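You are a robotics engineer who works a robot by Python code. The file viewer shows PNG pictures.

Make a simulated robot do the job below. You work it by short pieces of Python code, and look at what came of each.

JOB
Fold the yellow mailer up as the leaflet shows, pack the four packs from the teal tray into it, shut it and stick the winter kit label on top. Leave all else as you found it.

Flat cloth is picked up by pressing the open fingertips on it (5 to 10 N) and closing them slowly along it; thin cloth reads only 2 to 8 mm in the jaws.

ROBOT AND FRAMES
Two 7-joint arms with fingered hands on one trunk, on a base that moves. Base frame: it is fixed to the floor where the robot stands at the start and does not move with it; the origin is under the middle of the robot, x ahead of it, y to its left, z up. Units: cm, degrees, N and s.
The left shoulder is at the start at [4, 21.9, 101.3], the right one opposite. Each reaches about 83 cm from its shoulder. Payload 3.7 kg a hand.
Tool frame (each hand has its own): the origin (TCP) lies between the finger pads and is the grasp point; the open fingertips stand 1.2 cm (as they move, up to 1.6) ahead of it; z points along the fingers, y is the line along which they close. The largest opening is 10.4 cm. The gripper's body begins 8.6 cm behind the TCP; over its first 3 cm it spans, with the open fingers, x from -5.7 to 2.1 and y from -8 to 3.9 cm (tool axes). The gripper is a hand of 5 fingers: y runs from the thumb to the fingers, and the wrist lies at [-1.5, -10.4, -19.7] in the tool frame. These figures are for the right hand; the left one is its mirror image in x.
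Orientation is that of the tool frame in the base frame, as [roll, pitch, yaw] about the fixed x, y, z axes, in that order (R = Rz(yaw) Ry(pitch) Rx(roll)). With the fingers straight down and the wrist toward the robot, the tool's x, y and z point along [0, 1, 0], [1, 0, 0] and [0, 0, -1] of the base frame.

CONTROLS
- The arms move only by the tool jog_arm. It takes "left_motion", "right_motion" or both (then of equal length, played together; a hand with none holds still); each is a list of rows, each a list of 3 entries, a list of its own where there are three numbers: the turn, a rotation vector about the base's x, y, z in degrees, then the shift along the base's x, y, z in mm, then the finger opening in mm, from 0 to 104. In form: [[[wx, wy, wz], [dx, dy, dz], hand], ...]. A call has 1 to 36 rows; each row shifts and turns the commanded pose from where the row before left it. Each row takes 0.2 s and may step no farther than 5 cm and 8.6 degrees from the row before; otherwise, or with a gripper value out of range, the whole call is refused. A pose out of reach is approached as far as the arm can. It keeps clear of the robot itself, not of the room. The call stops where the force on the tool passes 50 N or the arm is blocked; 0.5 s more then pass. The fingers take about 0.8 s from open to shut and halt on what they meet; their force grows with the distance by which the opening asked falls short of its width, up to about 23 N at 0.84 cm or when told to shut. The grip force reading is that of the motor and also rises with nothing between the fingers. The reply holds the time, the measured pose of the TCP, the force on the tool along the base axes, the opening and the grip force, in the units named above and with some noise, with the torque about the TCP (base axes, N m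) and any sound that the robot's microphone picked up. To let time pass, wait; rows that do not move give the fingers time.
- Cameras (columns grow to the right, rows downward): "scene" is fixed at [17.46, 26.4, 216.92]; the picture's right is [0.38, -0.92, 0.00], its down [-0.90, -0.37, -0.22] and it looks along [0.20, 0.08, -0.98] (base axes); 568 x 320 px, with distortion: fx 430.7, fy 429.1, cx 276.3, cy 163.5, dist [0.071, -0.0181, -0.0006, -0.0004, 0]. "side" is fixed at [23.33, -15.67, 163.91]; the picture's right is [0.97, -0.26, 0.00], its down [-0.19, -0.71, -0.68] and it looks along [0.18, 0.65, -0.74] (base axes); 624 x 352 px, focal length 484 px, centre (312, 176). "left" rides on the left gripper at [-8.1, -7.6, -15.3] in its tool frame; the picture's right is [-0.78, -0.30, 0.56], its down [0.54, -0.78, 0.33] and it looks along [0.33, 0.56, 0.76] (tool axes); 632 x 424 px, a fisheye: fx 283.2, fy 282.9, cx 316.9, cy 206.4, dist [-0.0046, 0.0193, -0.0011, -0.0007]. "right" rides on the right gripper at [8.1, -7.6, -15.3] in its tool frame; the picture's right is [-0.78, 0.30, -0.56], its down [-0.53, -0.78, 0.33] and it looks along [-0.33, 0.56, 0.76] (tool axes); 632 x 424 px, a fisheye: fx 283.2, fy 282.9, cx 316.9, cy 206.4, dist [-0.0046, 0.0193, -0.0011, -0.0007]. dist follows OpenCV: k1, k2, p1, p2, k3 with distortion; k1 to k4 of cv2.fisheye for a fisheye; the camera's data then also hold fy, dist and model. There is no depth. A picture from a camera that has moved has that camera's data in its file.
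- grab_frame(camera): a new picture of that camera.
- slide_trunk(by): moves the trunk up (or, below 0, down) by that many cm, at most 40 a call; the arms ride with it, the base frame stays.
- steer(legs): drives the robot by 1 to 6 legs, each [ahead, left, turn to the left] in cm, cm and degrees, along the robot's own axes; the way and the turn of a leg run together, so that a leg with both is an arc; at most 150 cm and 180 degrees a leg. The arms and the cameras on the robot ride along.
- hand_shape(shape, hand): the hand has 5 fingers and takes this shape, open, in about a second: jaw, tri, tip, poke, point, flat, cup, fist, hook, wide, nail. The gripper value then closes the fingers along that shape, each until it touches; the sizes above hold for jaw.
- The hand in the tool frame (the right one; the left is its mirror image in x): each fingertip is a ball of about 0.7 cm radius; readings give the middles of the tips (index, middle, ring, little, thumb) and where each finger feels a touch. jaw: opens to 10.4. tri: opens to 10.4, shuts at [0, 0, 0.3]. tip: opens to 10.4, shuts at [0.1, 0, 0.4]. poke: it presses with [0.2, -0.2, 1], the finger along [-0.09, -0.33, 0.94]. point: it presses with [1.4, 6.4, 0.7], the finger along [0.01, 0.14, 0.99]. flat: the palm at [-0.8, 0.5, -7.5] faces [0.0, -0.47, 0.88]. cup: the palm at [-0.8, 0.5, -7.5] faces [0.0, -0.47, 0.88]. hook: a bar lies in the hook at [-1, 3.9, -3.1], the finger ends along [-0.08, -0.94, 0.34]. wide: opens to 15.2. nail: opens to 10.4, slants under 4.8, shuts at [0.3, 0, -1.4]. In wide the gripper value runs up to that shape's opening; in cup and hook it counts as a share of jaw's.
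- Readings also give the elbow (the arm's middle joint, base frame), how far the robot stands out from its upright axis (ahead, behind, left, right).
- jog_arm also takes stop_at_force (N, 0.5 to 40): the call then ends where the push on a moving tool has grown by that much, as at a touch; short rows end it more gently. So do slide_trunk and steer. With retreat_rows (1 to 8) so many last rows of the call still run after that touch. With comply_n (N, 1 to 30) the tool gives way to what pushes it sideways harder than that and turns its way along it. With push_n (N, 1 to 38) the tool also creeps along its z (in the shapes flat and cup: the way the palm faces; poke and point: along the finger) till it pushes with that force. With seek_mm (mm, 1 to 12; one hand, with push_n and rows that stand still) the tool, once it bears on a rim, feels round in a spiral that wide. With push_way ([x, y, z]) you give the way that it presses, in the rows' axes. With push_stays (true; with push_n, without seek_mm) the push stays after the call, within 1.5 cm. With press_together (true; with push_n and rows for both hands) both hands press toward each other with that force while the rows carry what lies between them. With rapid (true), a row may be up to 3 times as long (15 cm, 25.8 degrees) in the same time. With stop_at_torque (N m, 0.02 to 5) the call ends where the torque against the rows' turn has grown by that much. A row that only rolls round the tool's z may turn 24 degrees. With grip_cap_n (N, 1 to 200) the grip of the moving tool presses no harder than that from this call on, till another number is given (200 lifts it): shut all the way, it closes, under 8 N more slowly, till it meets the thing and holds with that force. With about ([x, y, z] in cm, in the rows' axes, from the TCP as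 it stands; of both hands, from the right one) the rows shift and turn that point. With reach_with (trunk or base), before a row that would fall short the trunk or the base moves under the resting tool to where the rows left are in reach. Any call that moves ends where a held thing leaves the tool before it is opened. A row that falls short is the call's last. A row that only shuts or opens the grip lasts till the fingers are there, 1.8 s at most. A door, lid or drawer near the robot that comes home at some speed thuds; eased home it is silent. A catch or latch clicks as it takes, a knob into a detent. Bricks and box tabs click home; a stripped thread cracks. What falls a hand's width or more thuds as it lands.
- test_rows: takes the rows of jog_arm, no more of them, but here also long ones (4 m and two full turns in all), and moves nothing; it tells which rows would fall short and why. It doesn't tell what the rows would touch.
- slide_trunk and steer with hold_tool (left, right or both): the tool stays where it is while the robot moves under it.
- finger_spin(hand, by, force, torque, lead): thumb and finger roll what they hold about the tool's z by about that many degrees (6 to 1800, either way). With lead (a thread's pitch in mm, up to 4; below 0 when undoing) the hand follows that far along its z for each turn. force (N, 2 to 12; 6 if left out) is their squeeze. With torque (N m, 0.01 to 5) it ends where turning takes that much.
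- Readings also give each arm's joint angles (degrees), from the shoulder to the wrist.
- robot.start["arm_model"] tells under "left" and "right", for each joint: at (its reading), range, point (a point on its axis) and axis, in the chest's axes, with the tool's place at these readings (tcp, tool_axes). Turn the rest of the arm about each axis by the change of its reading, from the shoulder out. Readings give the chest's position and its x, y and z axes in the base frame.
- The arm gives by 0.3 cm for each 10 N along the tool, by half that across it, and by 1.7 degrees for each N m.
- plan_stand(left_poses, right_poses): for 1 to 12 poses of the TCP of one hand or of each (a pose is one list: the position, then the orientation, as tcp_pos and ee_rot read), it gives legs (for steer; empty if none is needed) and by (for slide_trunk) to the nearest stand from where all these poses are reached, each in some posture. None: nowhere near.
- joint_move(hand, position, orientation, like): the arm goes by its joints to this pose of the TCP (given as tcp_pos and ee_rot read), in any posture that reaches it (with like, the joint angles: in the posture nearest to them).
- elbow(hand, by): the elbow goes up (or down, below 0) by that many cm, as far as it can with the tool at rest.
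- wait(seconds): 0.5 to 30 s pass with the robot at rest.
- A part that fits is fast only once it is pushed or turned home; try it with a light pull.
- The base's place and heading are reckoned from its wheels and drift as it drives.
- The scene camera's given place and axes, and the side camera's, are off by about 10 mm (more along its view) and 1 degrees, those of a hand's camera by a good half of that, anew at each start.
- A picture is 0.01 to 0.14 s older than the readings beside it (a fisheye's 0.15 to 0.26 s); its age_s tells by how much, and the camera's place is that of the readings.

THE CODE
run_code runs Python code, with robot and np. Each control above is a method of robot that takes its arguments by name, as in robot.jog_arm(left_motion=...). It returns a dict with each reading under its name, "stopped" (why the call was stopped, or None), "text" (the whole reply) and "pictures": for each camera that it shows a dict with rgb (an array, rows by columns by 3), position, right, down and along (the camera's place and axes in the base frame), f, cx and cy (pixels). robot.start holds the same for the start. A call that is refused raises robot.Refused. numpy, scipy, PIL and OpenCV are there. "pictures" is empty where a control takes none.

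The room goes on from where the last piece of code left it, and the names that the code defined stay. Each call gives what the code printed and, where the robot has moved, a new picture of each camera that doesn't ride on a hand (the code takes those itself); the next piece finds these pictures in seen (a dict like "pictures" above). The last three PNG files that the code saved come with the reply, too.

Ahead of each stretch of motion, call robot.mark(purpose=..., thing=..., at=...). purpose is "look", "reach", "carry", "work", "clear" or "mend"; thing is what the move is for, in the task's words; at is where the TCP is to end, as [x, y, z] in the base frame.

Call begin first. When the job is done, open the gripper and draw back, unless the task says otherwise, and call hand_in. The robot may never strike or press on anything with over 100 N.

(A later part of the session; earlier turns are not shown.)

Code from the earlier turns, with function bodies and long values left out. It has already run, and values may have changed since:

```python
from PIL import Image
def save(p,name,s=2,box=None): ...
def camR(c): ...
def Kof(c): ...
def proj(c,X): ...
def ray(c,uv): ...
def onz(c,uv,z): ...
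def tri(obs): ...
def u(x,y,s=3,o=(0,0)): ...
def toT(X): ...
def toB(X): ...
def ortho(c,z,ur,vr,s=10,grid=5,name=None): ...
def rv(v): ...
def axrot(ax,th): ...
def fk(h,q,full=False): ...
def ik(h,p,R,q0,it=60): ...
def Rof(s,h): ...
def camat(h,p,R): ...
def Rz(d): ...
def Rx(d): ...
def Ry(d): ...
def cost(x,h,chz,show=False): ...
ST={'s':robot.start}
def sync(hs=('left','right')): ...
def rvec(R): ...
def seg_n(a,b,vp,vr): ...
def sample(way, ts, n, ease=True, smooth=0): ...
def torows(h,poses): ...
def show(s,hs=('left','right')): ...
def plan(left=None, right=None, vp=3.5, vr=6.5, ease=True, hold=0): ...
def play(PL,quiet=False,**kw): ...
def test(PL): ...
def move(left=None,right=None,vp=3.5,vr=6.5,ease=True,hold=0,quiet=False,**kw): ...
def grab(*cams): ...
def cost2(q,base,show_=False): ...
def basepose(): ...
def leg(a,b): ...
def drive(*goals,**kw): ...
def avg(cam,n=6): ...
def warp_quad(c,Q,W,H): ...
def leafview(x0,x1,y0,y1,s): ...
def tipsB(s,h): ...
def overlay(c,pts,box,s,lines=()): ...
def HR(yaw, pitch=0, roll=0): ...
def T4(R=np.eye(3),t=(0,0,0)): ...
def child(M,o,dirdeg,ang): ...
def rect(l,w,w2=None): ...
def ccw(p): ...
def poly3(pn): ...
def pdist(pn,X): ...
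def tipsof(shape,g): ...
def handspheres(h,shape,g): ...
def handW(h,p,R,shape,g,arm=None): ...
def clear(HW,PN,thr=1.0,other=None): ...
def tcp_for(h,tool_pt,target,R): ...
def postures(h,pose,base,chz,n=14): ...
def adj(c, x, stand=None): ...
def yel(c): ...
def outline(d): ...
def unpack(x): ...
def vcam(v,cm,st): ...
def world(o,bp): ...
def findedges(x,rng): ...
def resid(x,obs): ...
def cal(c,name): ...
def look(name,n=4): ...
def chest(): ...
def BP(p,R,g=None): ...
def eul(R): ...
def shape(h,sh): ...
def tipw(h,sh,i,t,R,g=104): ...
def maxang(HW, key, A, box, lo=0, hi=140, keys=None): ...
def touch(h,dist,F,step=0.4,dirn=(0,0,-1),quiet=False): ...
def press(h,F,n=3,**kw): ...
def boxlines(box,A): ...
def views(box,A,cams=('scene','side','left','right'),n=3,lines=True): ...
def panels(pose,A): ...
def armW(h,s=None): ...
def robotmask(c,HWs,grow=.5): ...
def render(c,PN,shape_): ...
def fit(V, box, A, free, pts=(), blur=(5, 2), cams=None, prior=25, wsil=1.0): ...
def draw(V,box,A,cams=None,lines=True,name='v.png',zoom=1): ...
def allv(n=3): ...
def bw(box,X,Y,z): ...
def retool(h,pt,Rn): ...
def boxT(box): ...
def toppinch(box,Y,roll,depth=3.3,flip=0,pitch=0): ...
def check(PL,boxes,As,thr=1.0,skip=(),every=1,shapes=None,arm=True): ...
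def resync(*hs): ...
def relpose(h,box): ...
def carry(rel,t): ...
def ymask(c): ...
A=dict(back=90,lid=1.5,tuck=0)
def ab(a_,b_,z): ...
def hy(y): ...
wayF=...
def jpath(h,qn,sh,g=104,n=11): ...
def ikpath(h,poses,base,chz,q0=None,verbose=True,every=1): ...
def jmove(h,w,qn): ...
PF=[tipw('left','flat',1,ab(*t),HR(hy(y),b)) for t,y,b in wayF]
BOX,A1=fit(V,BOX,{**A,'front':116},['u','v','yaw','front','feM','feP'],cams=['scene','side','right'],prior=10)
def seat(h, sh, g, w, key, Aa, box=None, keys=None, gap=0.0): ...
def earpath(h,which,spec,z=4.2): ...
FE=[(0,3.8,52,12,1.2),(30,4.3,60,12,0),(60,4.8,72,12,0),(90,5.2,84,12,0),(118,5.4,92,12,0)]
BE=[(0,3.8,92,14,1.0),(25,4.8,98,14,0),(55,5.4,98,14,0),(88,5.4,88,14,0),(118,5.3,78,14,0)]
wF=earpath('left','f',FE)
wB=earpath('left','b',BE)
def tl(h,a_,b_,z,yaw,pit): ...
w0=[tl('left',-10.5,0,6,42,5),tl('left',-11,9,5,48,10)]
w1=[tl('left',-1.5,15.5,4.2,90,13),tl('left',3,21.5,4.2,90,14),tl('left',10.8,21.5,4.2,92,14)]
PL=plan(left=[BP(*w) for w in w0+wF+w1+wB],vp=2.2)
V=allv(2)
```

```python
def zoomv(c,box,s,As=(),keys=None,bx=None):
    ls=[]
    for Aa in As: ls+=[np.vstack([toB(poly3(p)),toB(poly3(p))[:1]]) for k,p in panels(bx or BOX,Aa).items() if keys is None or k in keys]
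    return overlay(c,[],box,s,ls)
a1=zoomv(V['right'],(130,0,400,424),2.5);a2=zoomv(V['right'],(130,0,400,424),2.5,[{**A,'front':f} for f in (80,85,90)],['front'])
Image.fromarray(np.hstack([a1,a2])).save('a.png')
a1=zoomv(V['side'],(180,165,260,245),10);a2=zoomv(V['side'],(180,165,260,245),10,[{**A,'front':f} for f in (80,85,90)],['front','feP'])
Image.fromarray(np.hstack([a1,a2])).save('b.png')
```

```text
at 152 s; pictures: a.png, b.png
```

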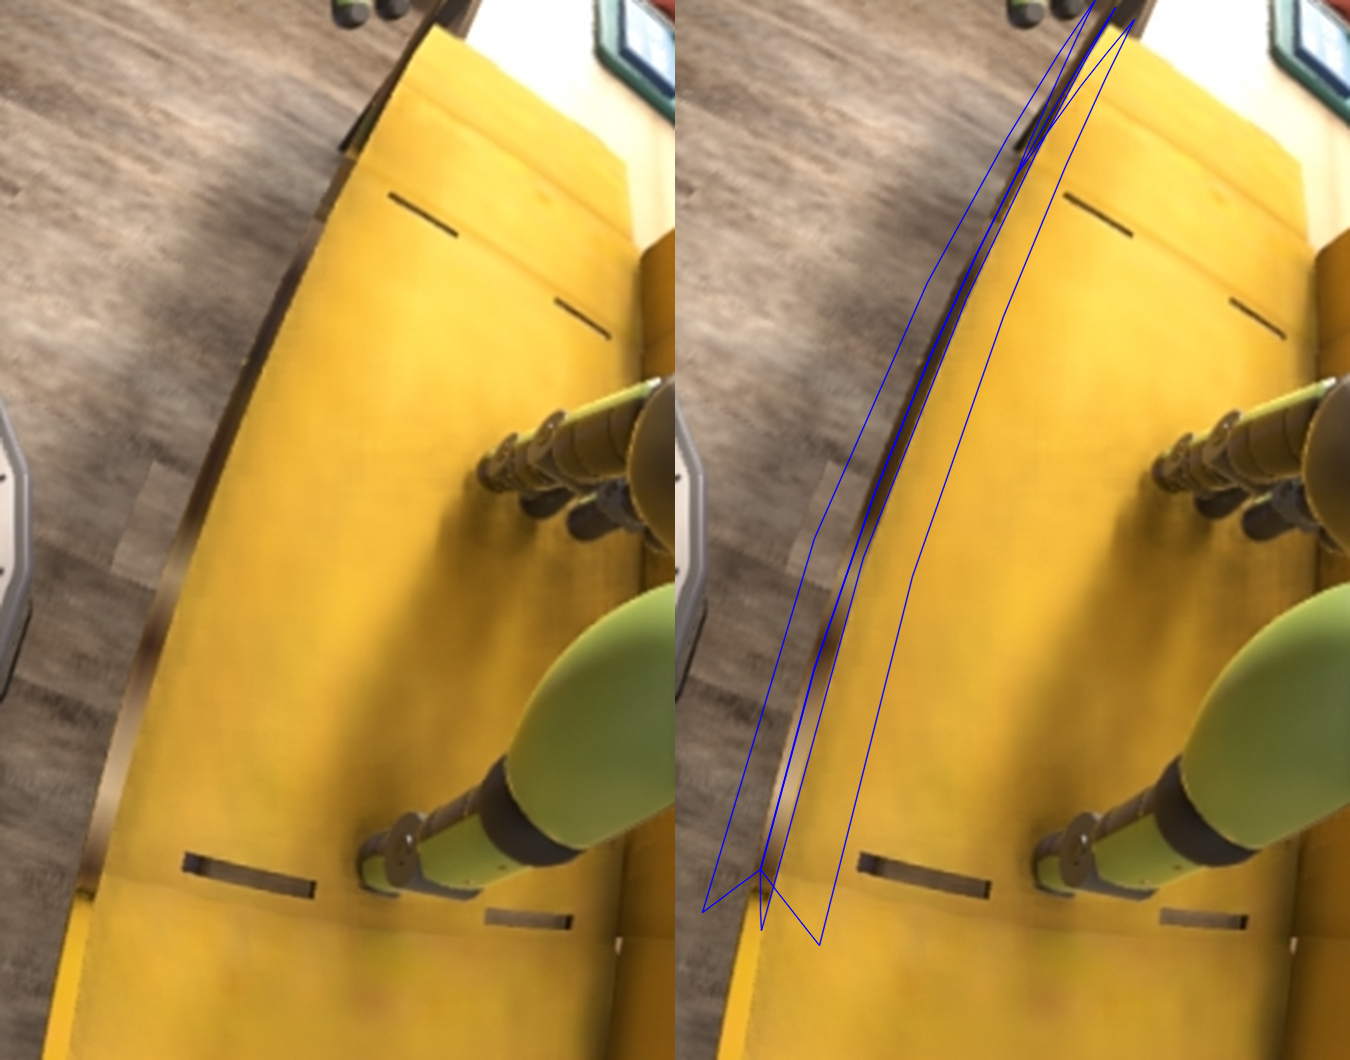

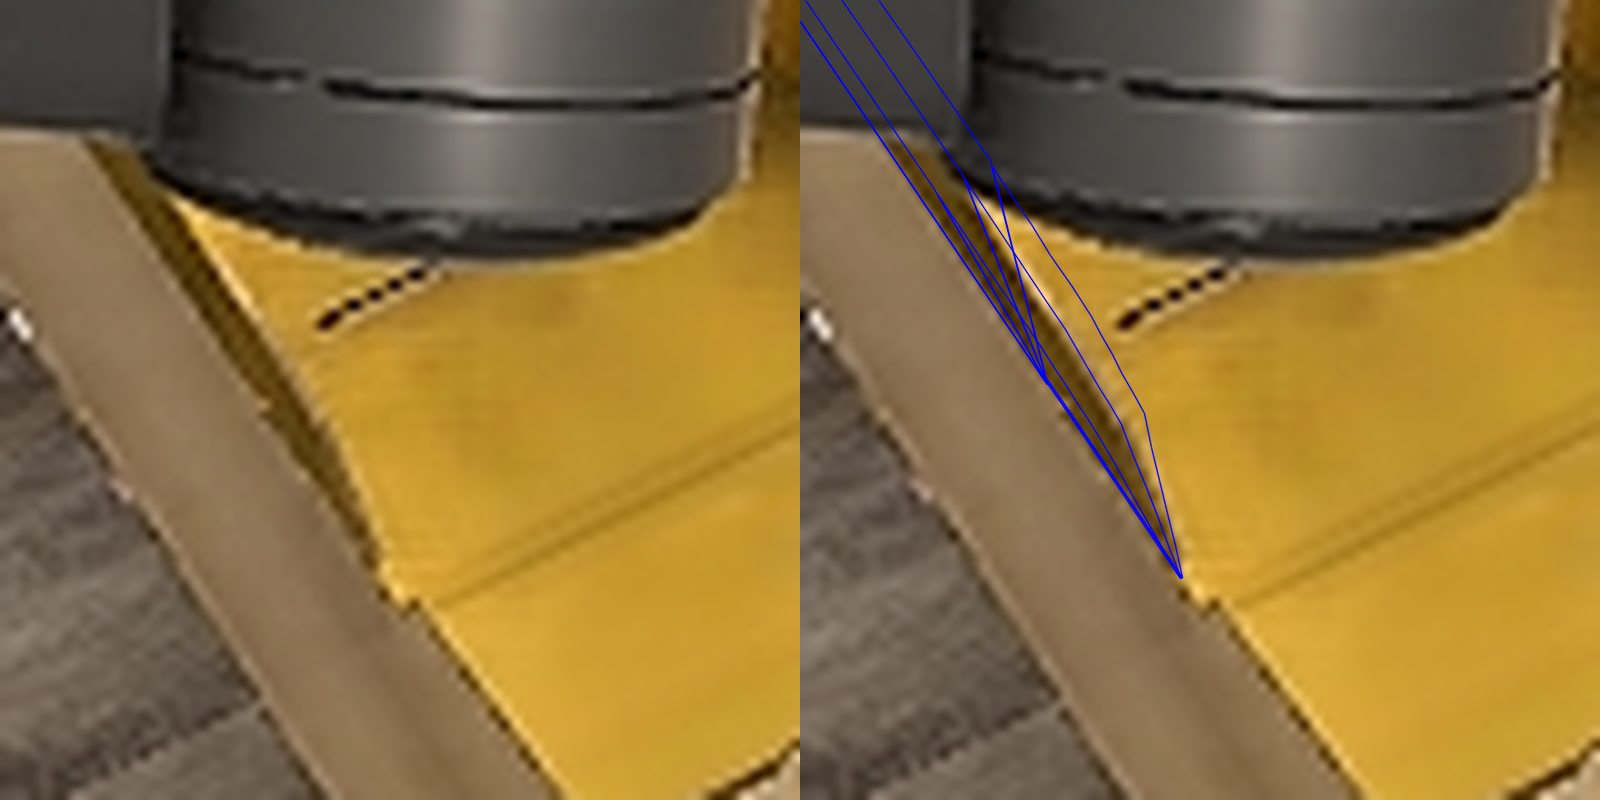

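```python
A['front']=85;FE[-1]=(120,5.2,92,12,0);wF=earpath('left','f',FE)
robot.mark(purpose='work',thing='yellow mailer: fold the left ears in',at=toB(wF[-1][0]).tolist())
s=move(left=[BP(*w) for w in wF[1:]],vp=1.7,hold=2)
V1=allv(1);draw(V1,BOX,{**A,'feM':120},name='a.png')
s=move(left=[BP(*w) for w in w1],vp=2.8)
V=allv(2);draw(V,BOX,{**A,'feM':90})
```

```text
feM 0 ring3 2.7 []
feM 30 ring3 0.6 []
feM 60 middle3 0.1 []
feM 90 middle3 -0.1 []
feM 120 middle3 -0.3 []
t 155.1 stopped None
left T [41.91 83.16 77.  ] err [ 0.13 -0.07  0.08] rot err [ 0.1 -0.2  0.2] F [0.77 1.32 0.4 ] w 9.59 ff 0.0 q [ 24.  47. -44.  94.  98. -64. -76.]
  | left_mean force: [-0.33, 1.67, 0.45]
  | left_touch: [[-1.61, 10.24, -2.34], -, -, -, -]
  | right_mean force: [-1.69, -1.17, 23.36]
  | right_still pressing with: 22
  | right_touch: [-, [-0.82, 6.18, 1.15], -, -, [0.31, -6.54, 0.73]]
  | left joints allow a turn about the tool's z of: [140.0, -170.0]
t 161.5 stopped None
left T [55.5 94.7 76.5] err [ 0.02  0.03 -0.09] rot err [-0.  -0.3 -0. ] F [-0.66  0.86  0.2 ] w 9.59 ff 0.0 q [  50.   31.  -42.   34.  102.  -88. -109.]
  | right_still pressing with: 22
  | right_touch: [-, [-0.86, 6.27, 1.09], -, -, [0.32, -6.48, 0.71]]
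  | left joints allow a turn about the tool's z of: [10.0, -250.0]
at 165 s; pictures: scene, side, a.png, v.png
```

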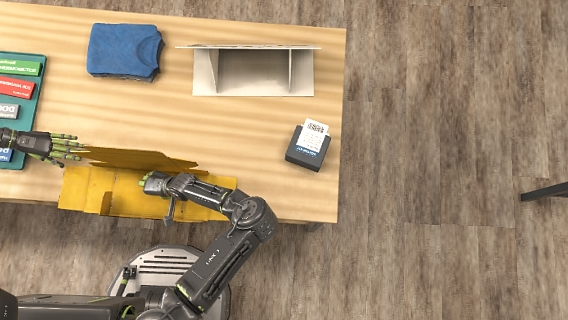

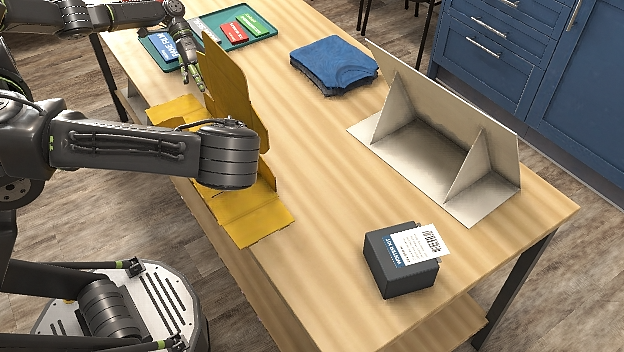

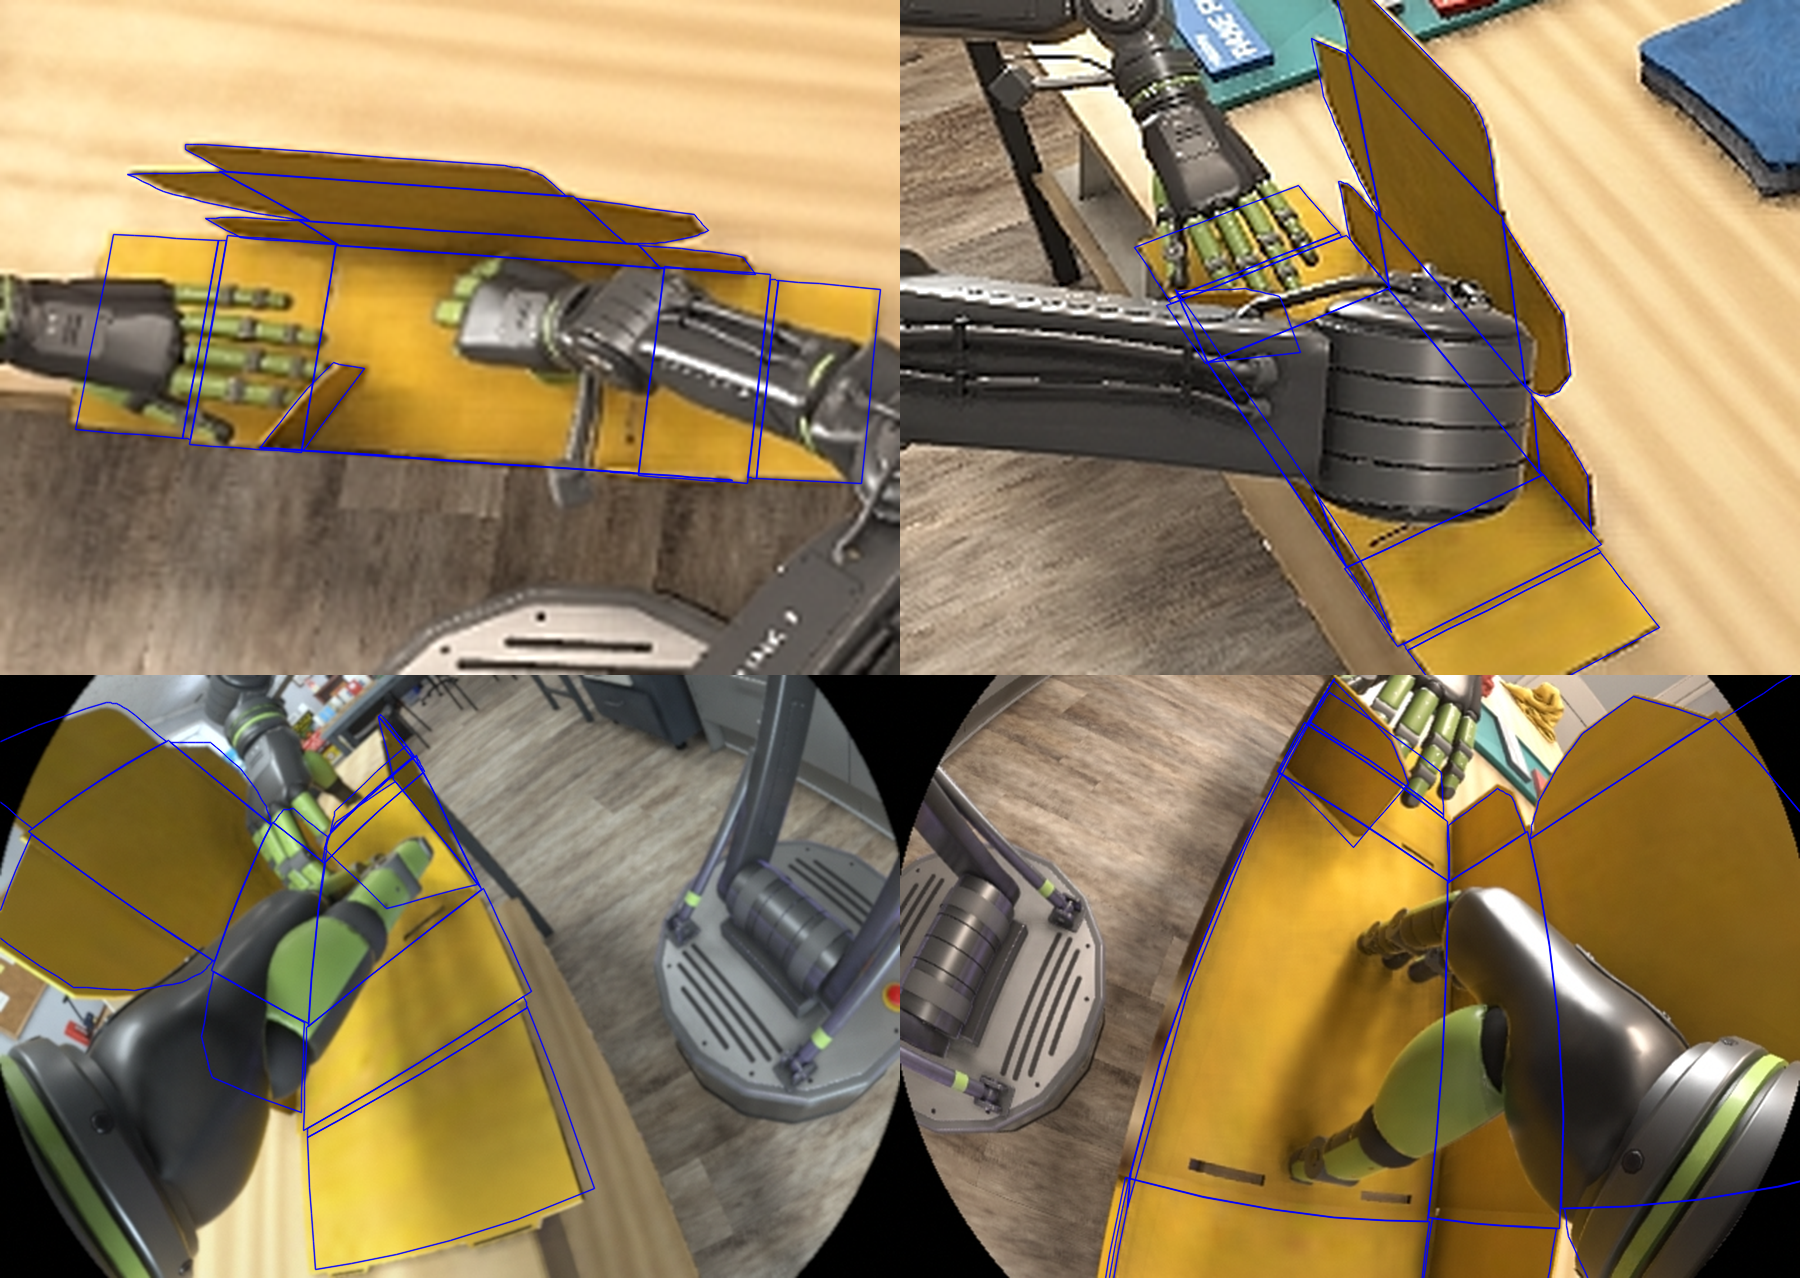

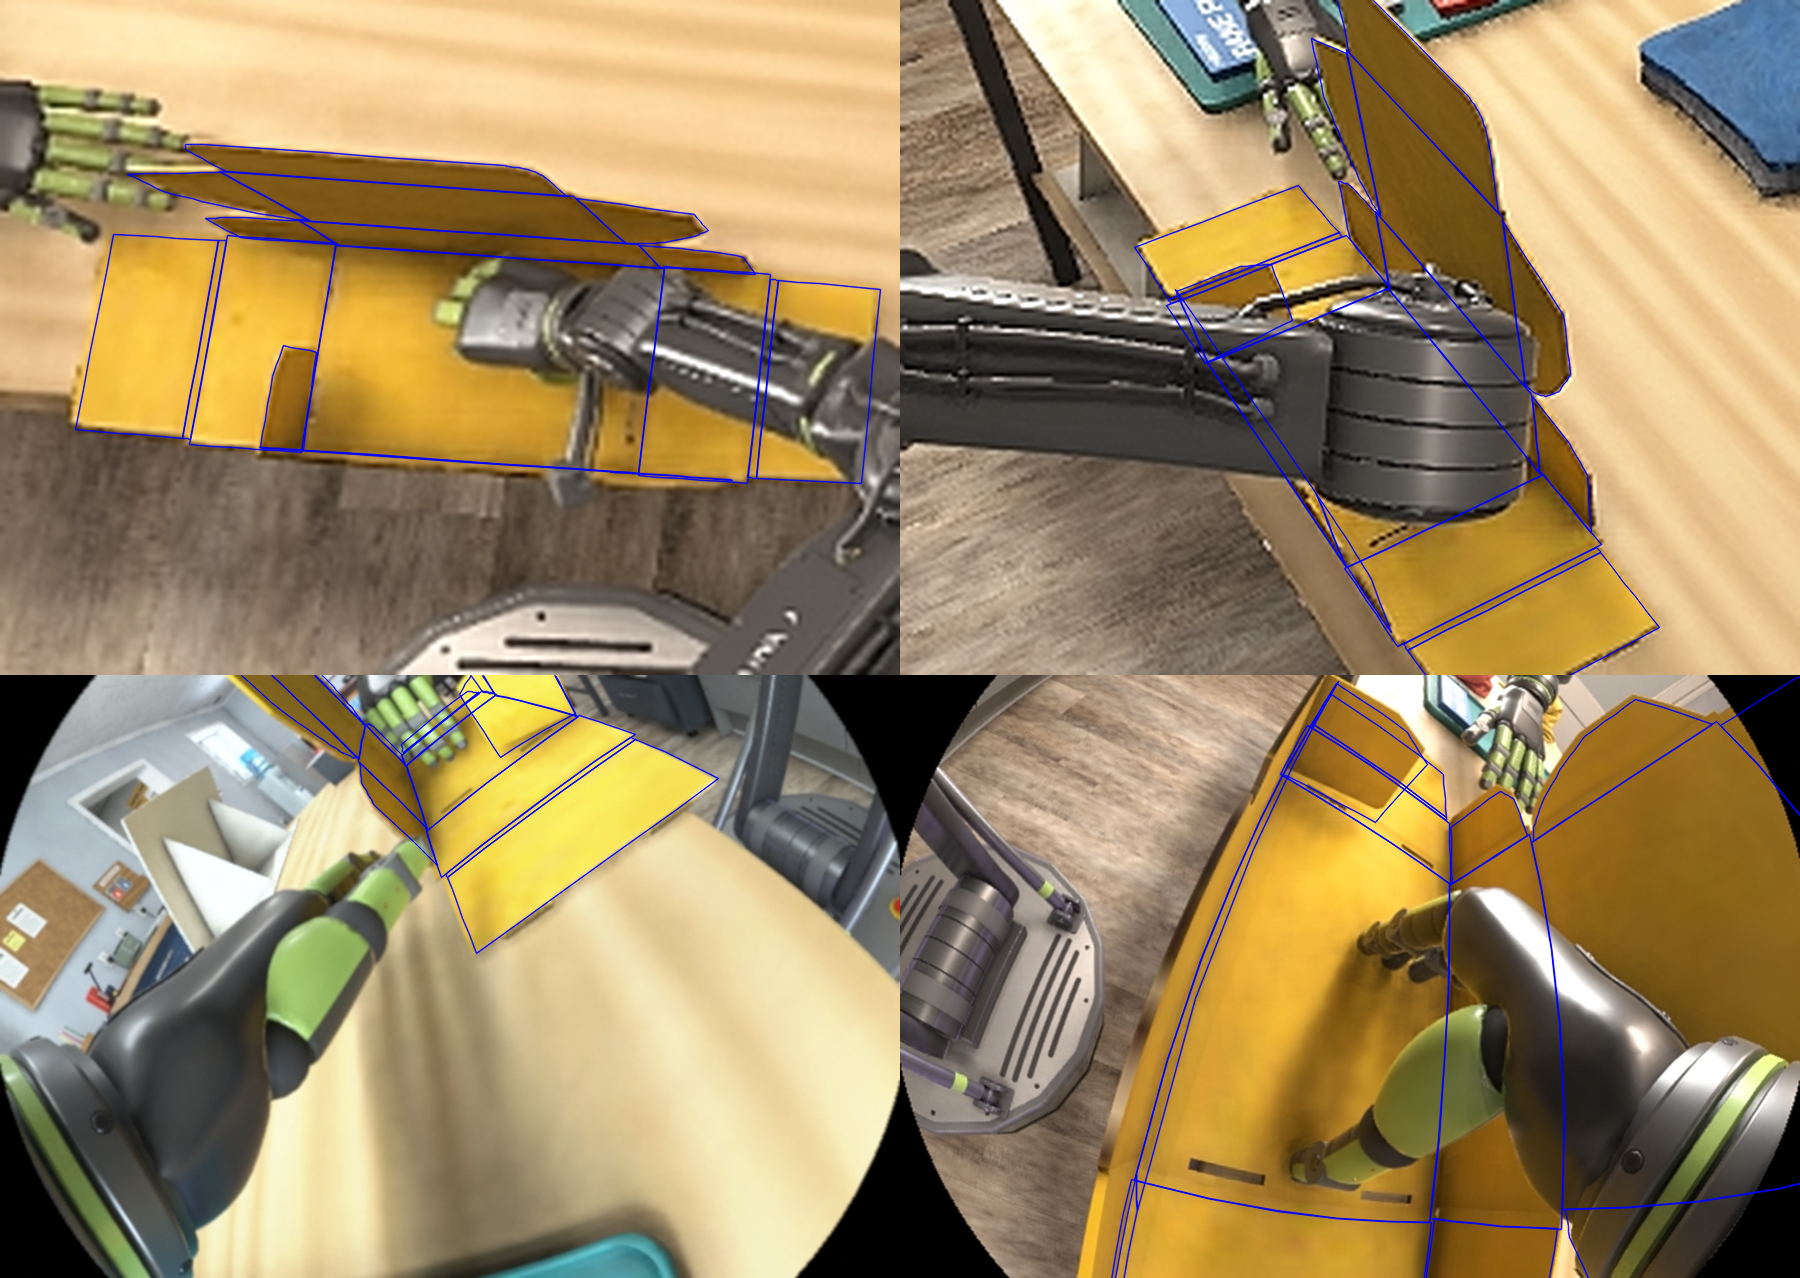

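```python
A['feM']=88
def meas(V,free,cams=('scene','side','right'),**kw): return fit(V,BOX,A,free,cams=list(cams),blur=(2,1),**kw)
meas(V,['front','back','feM'],prior=10)
s=robot.wait(seconds=4);ST['s']=s;print(s['time'])
V2=allv(2);_,A1=meas(V2,['front','back','feM'],prior=10)
ims=[zoomv(c['right'],(120,0,400,424),2.2,[{**A,'front':f} for f in (75,80,85)],['front']) for c in (V1,V,V2)];Image.fromarray(np.hstack(ims)).save('a.png')
```

```text
front=78.7(0.1) back=89.8(0.1) feM=84.6(4.2) cost 119
170.7
front=80.5(0.1) back=89.7(0.1) feM=82.9(4.1) cost 80
at 174 s; pictures: scene, side, a.png
```

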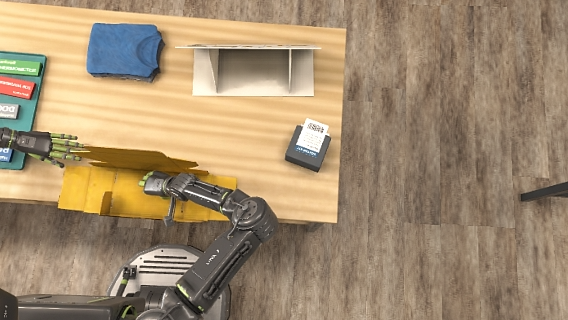

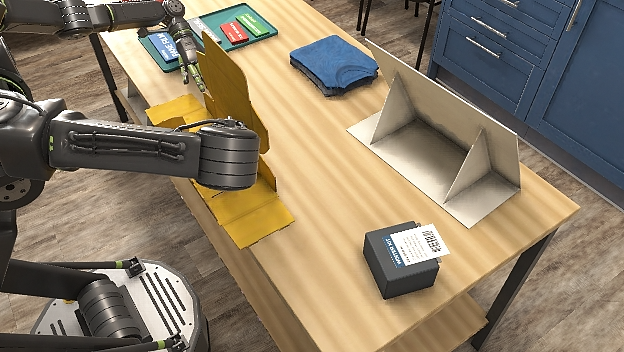

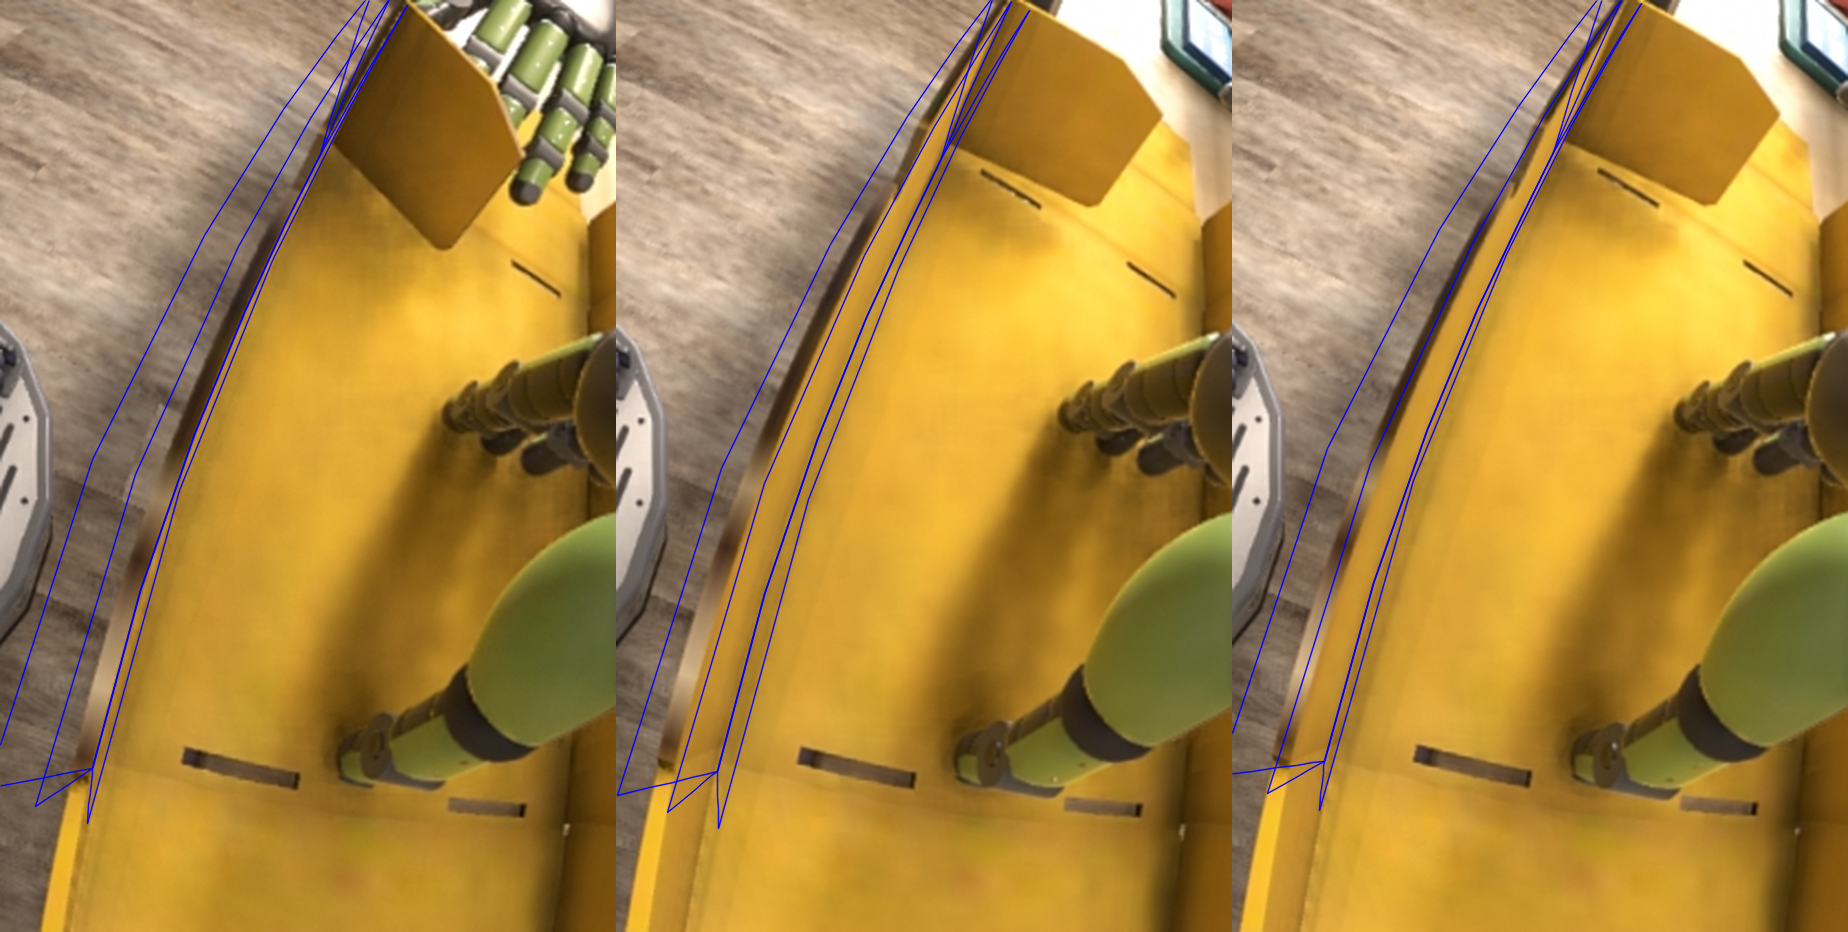

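```python
A.update(front=80,feM=85,back=89.5)
BE[-1]=(123,5.2,78,14,0);wB=earpath('left','b',BE)
s=move(left=[BP(*w) for w in wB],vp=1.7,hold=2)
V1=allv(1);draw(V1,BOX,{**A,'beM':122},name='a.png')
wout=(wB[-1][0]+ab(-0.3,7,0.5)-ab(0,0,0),wB[-1][1])
s=move(left=[BP(*wout)],vp=2.5)
V=allv(2);draw(V,BOX,{**A,'beM':90})
```

```text
beM 0 index2 3.0 []
beM 25 index3 0.9 []
beM 55 middle3 -0.1 []
beM 88 middle3 -0.1 []
beM 123 middle3 -0.1 ['index2~feM 0.4']
t 179.5 stopped None
left T [44.96 82.4  76.6 ] err [-0.05 -0.06  0.01] rot err [-0.4  0.   0.1] F [-0.84  1.24 -0.3 ] w 0.0 ff 0.1 q [ 21.  46. -42.  94.  95. -54. -67.]
  | left_mean force: [-1.57, 2.2, -0.05]
  | left_touch: [-, -, [3.69, 10.46, -2.25], -, -]
  | right_mean force: [-2.69, -3.23, 21.82]
  | right_still pressing with: 22
  | right_touch: [-, [-0.75, 5.99, 1.21], -, -, [0.19, -6.39, 0.78]]
  | left joints allow a turn about the tool's z of: [150.0, -160.0]
t 183.7 stopped None
left T [44.79 89.56 77.11] err [0.   0.1  0.02] rot err [-0.1  0.  -0. ] F [-0.06 -0.19  0.8 ] w 0.0 ff 0.1 q [ 19.  52. -36.  90. 104. -59. -78.]
  | right_still pressing with: 22
  | right_touch: [-, [-0.88, 6.14, 1.07], -, -, [0.37, -6.35, 0.79]]
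  | left joints allow a turn about the tool's z of: [130.0, -40.0]
at 187 s; pictures: scene, side, a.png, v.png
```

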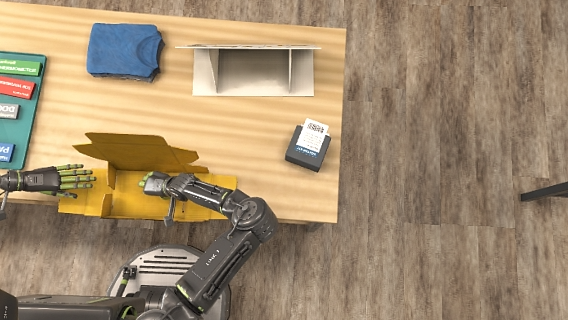

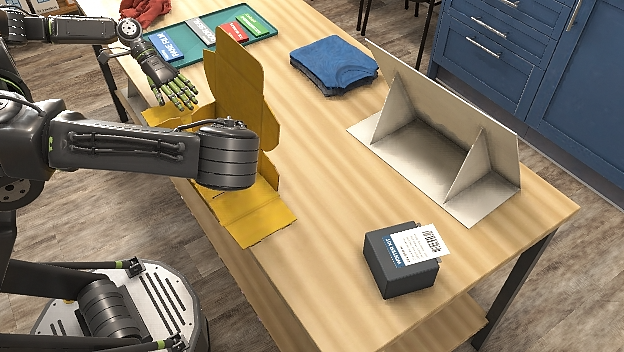

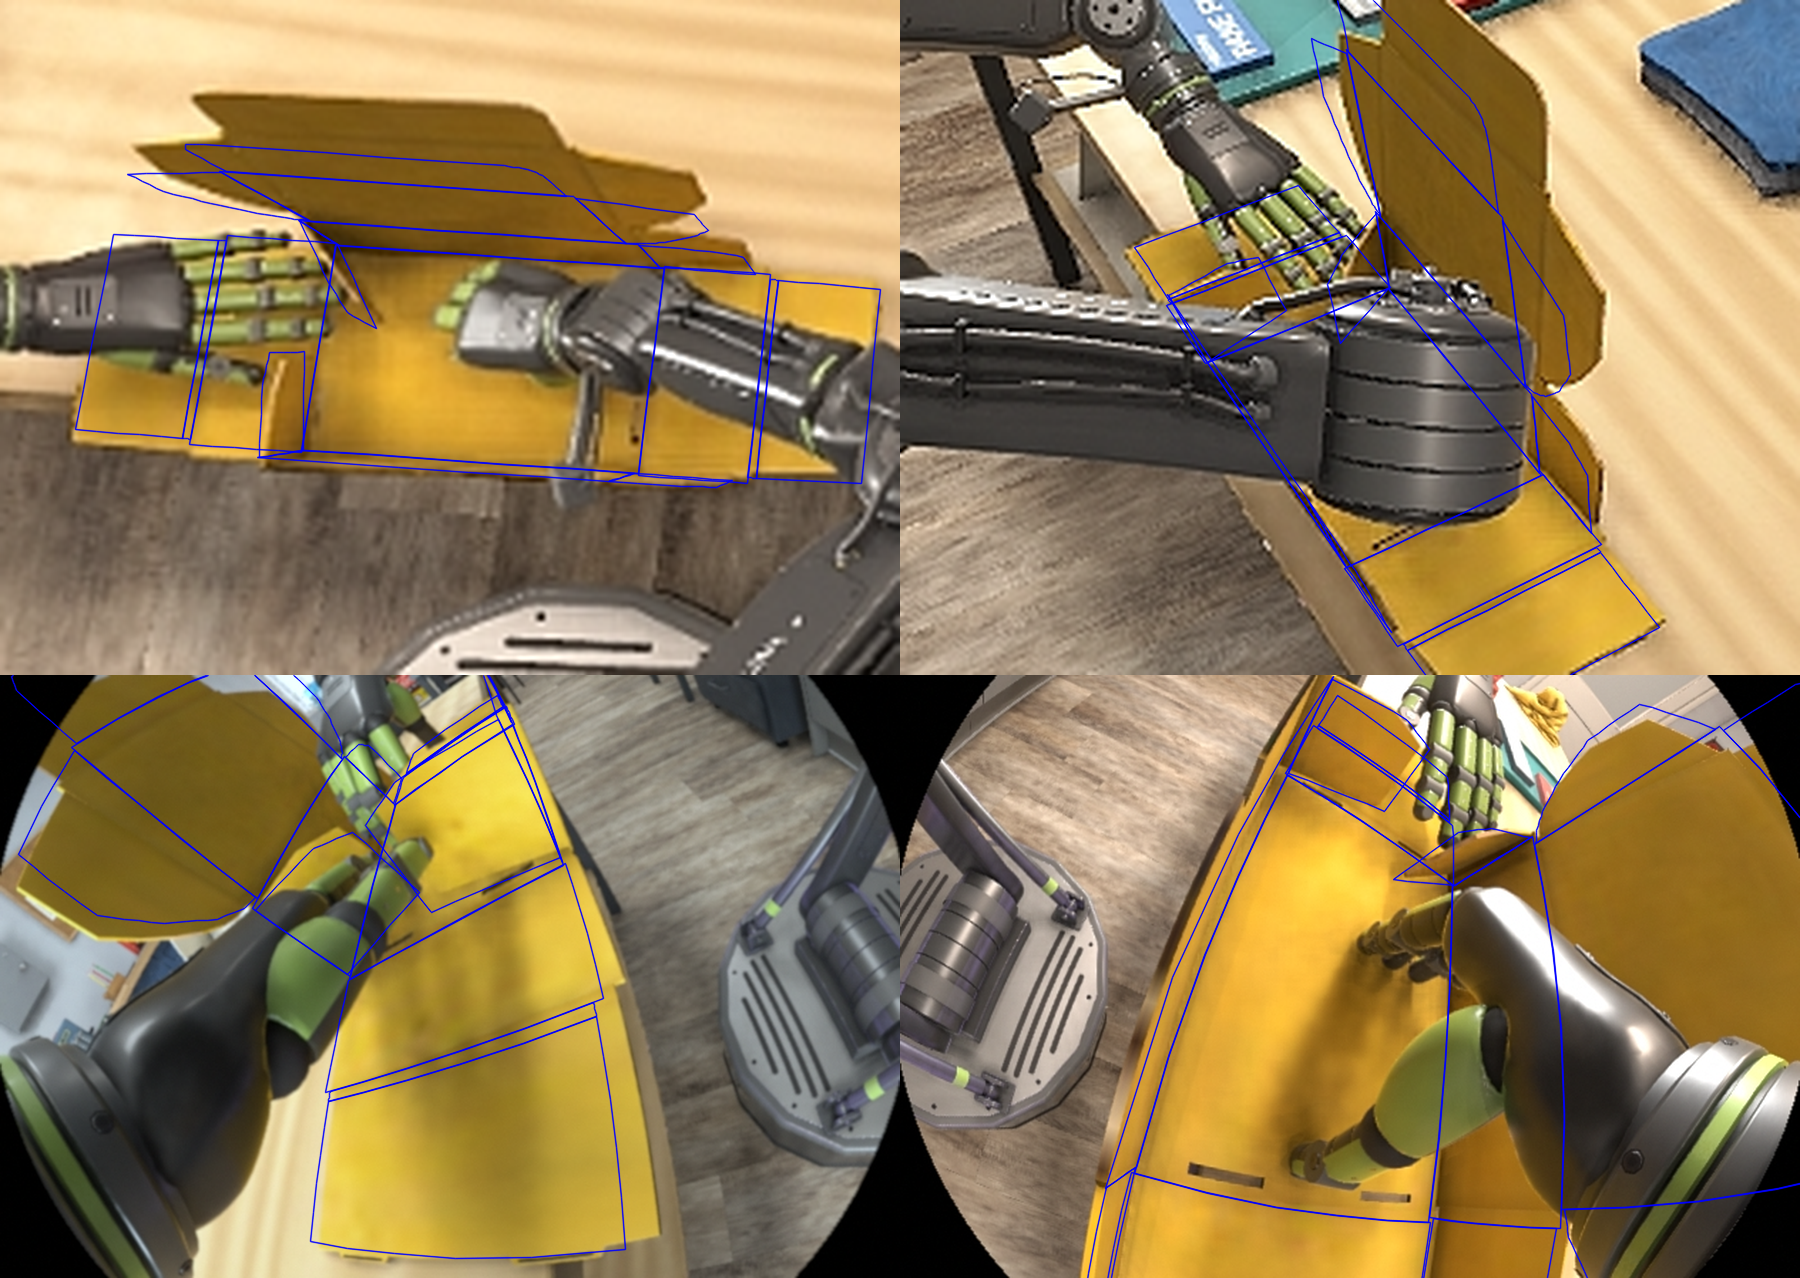

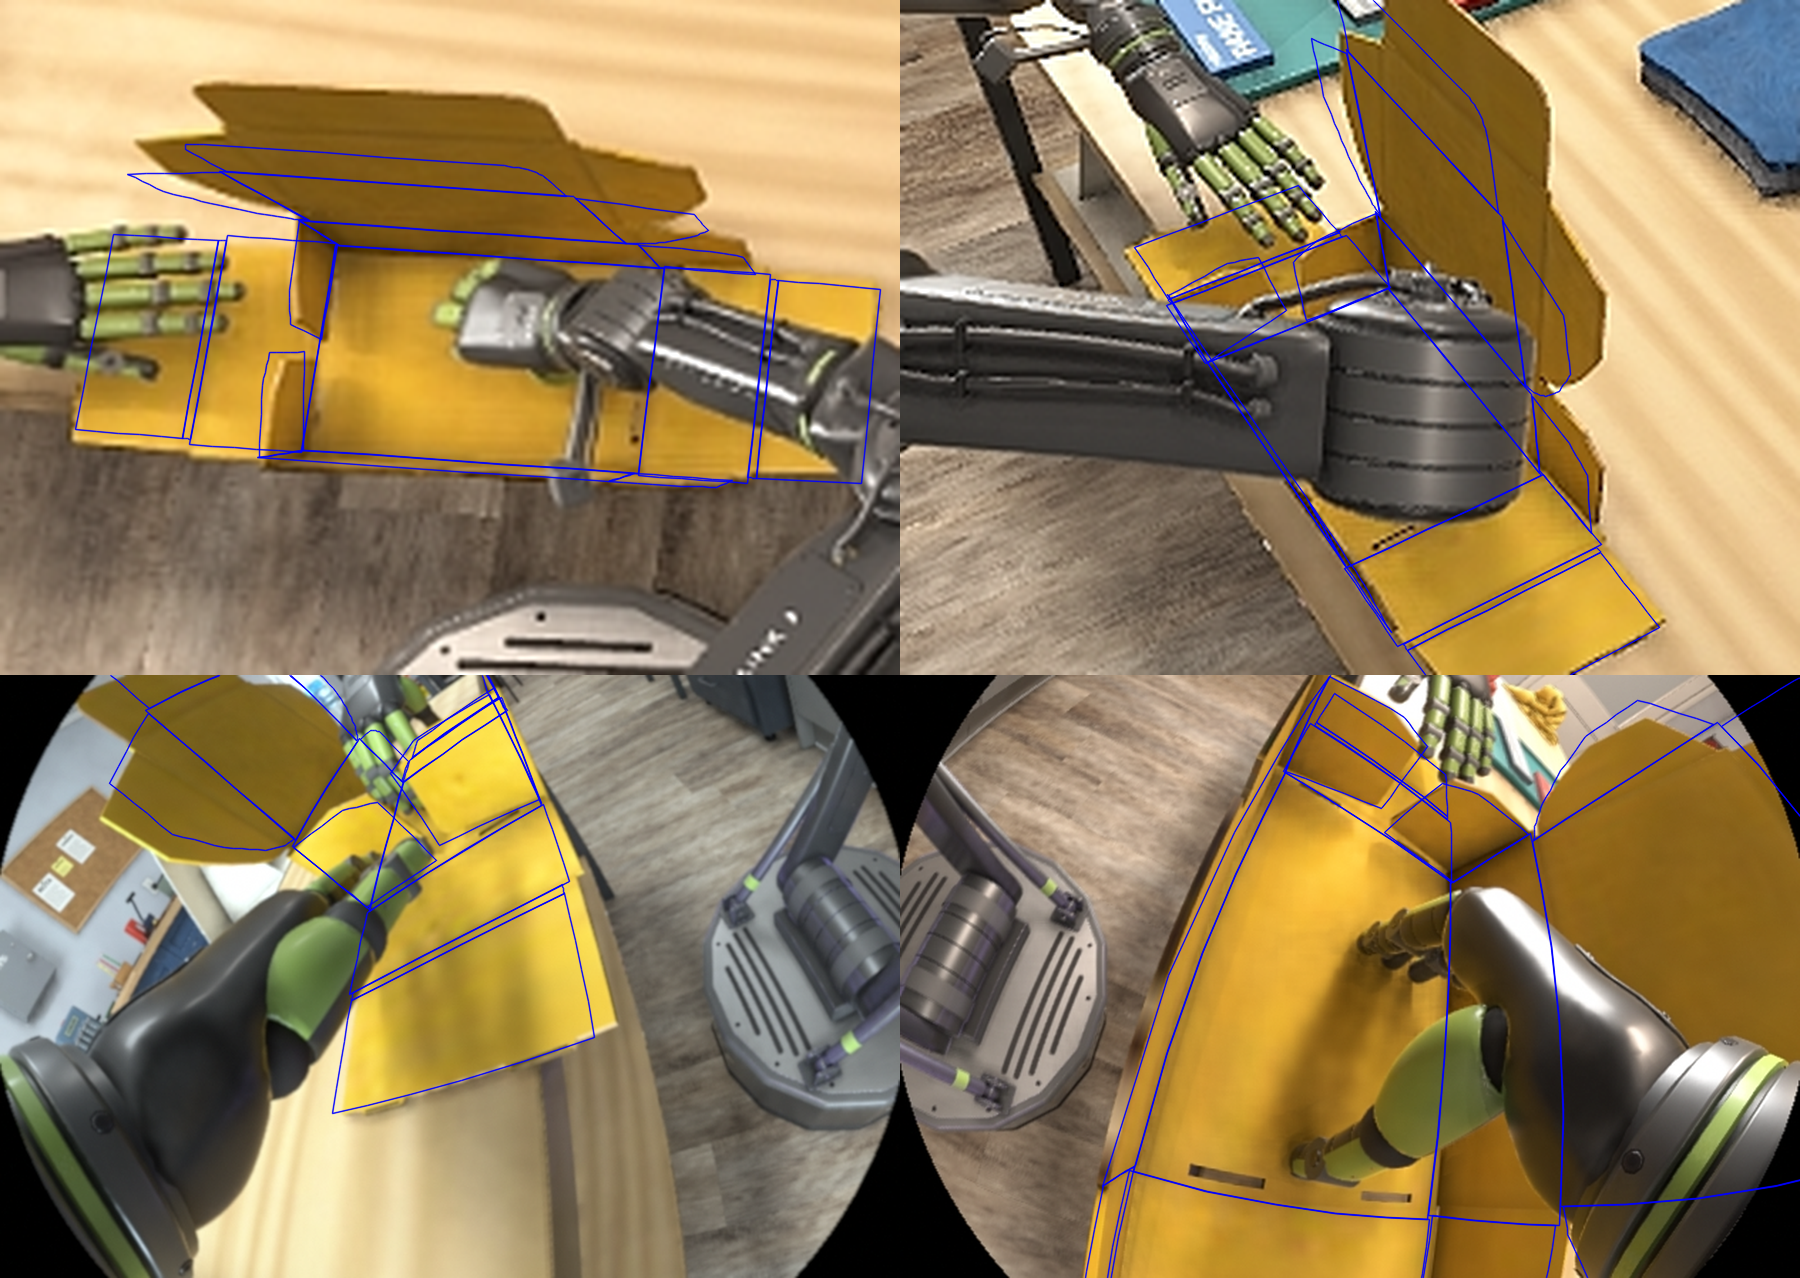

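```python
A['beM']=90
BOX,A=fit(V,BOX,{**A,'back':84},['u','v','yaw','back','lid','front','wingM'],cams=['scene','side','right','left'],blur=(3,1.5),prior=10);draw(V,BOX,A)
```

```text
u=45.0(0.0) v=63.4(0.0) yaw=181.3(0.1) back=83.5(0.5) lid=-1.4(0.7) front=77.4(0.3) wingM=-1.9(0.8) cost 186
at 187 s; pictures: v.png
```

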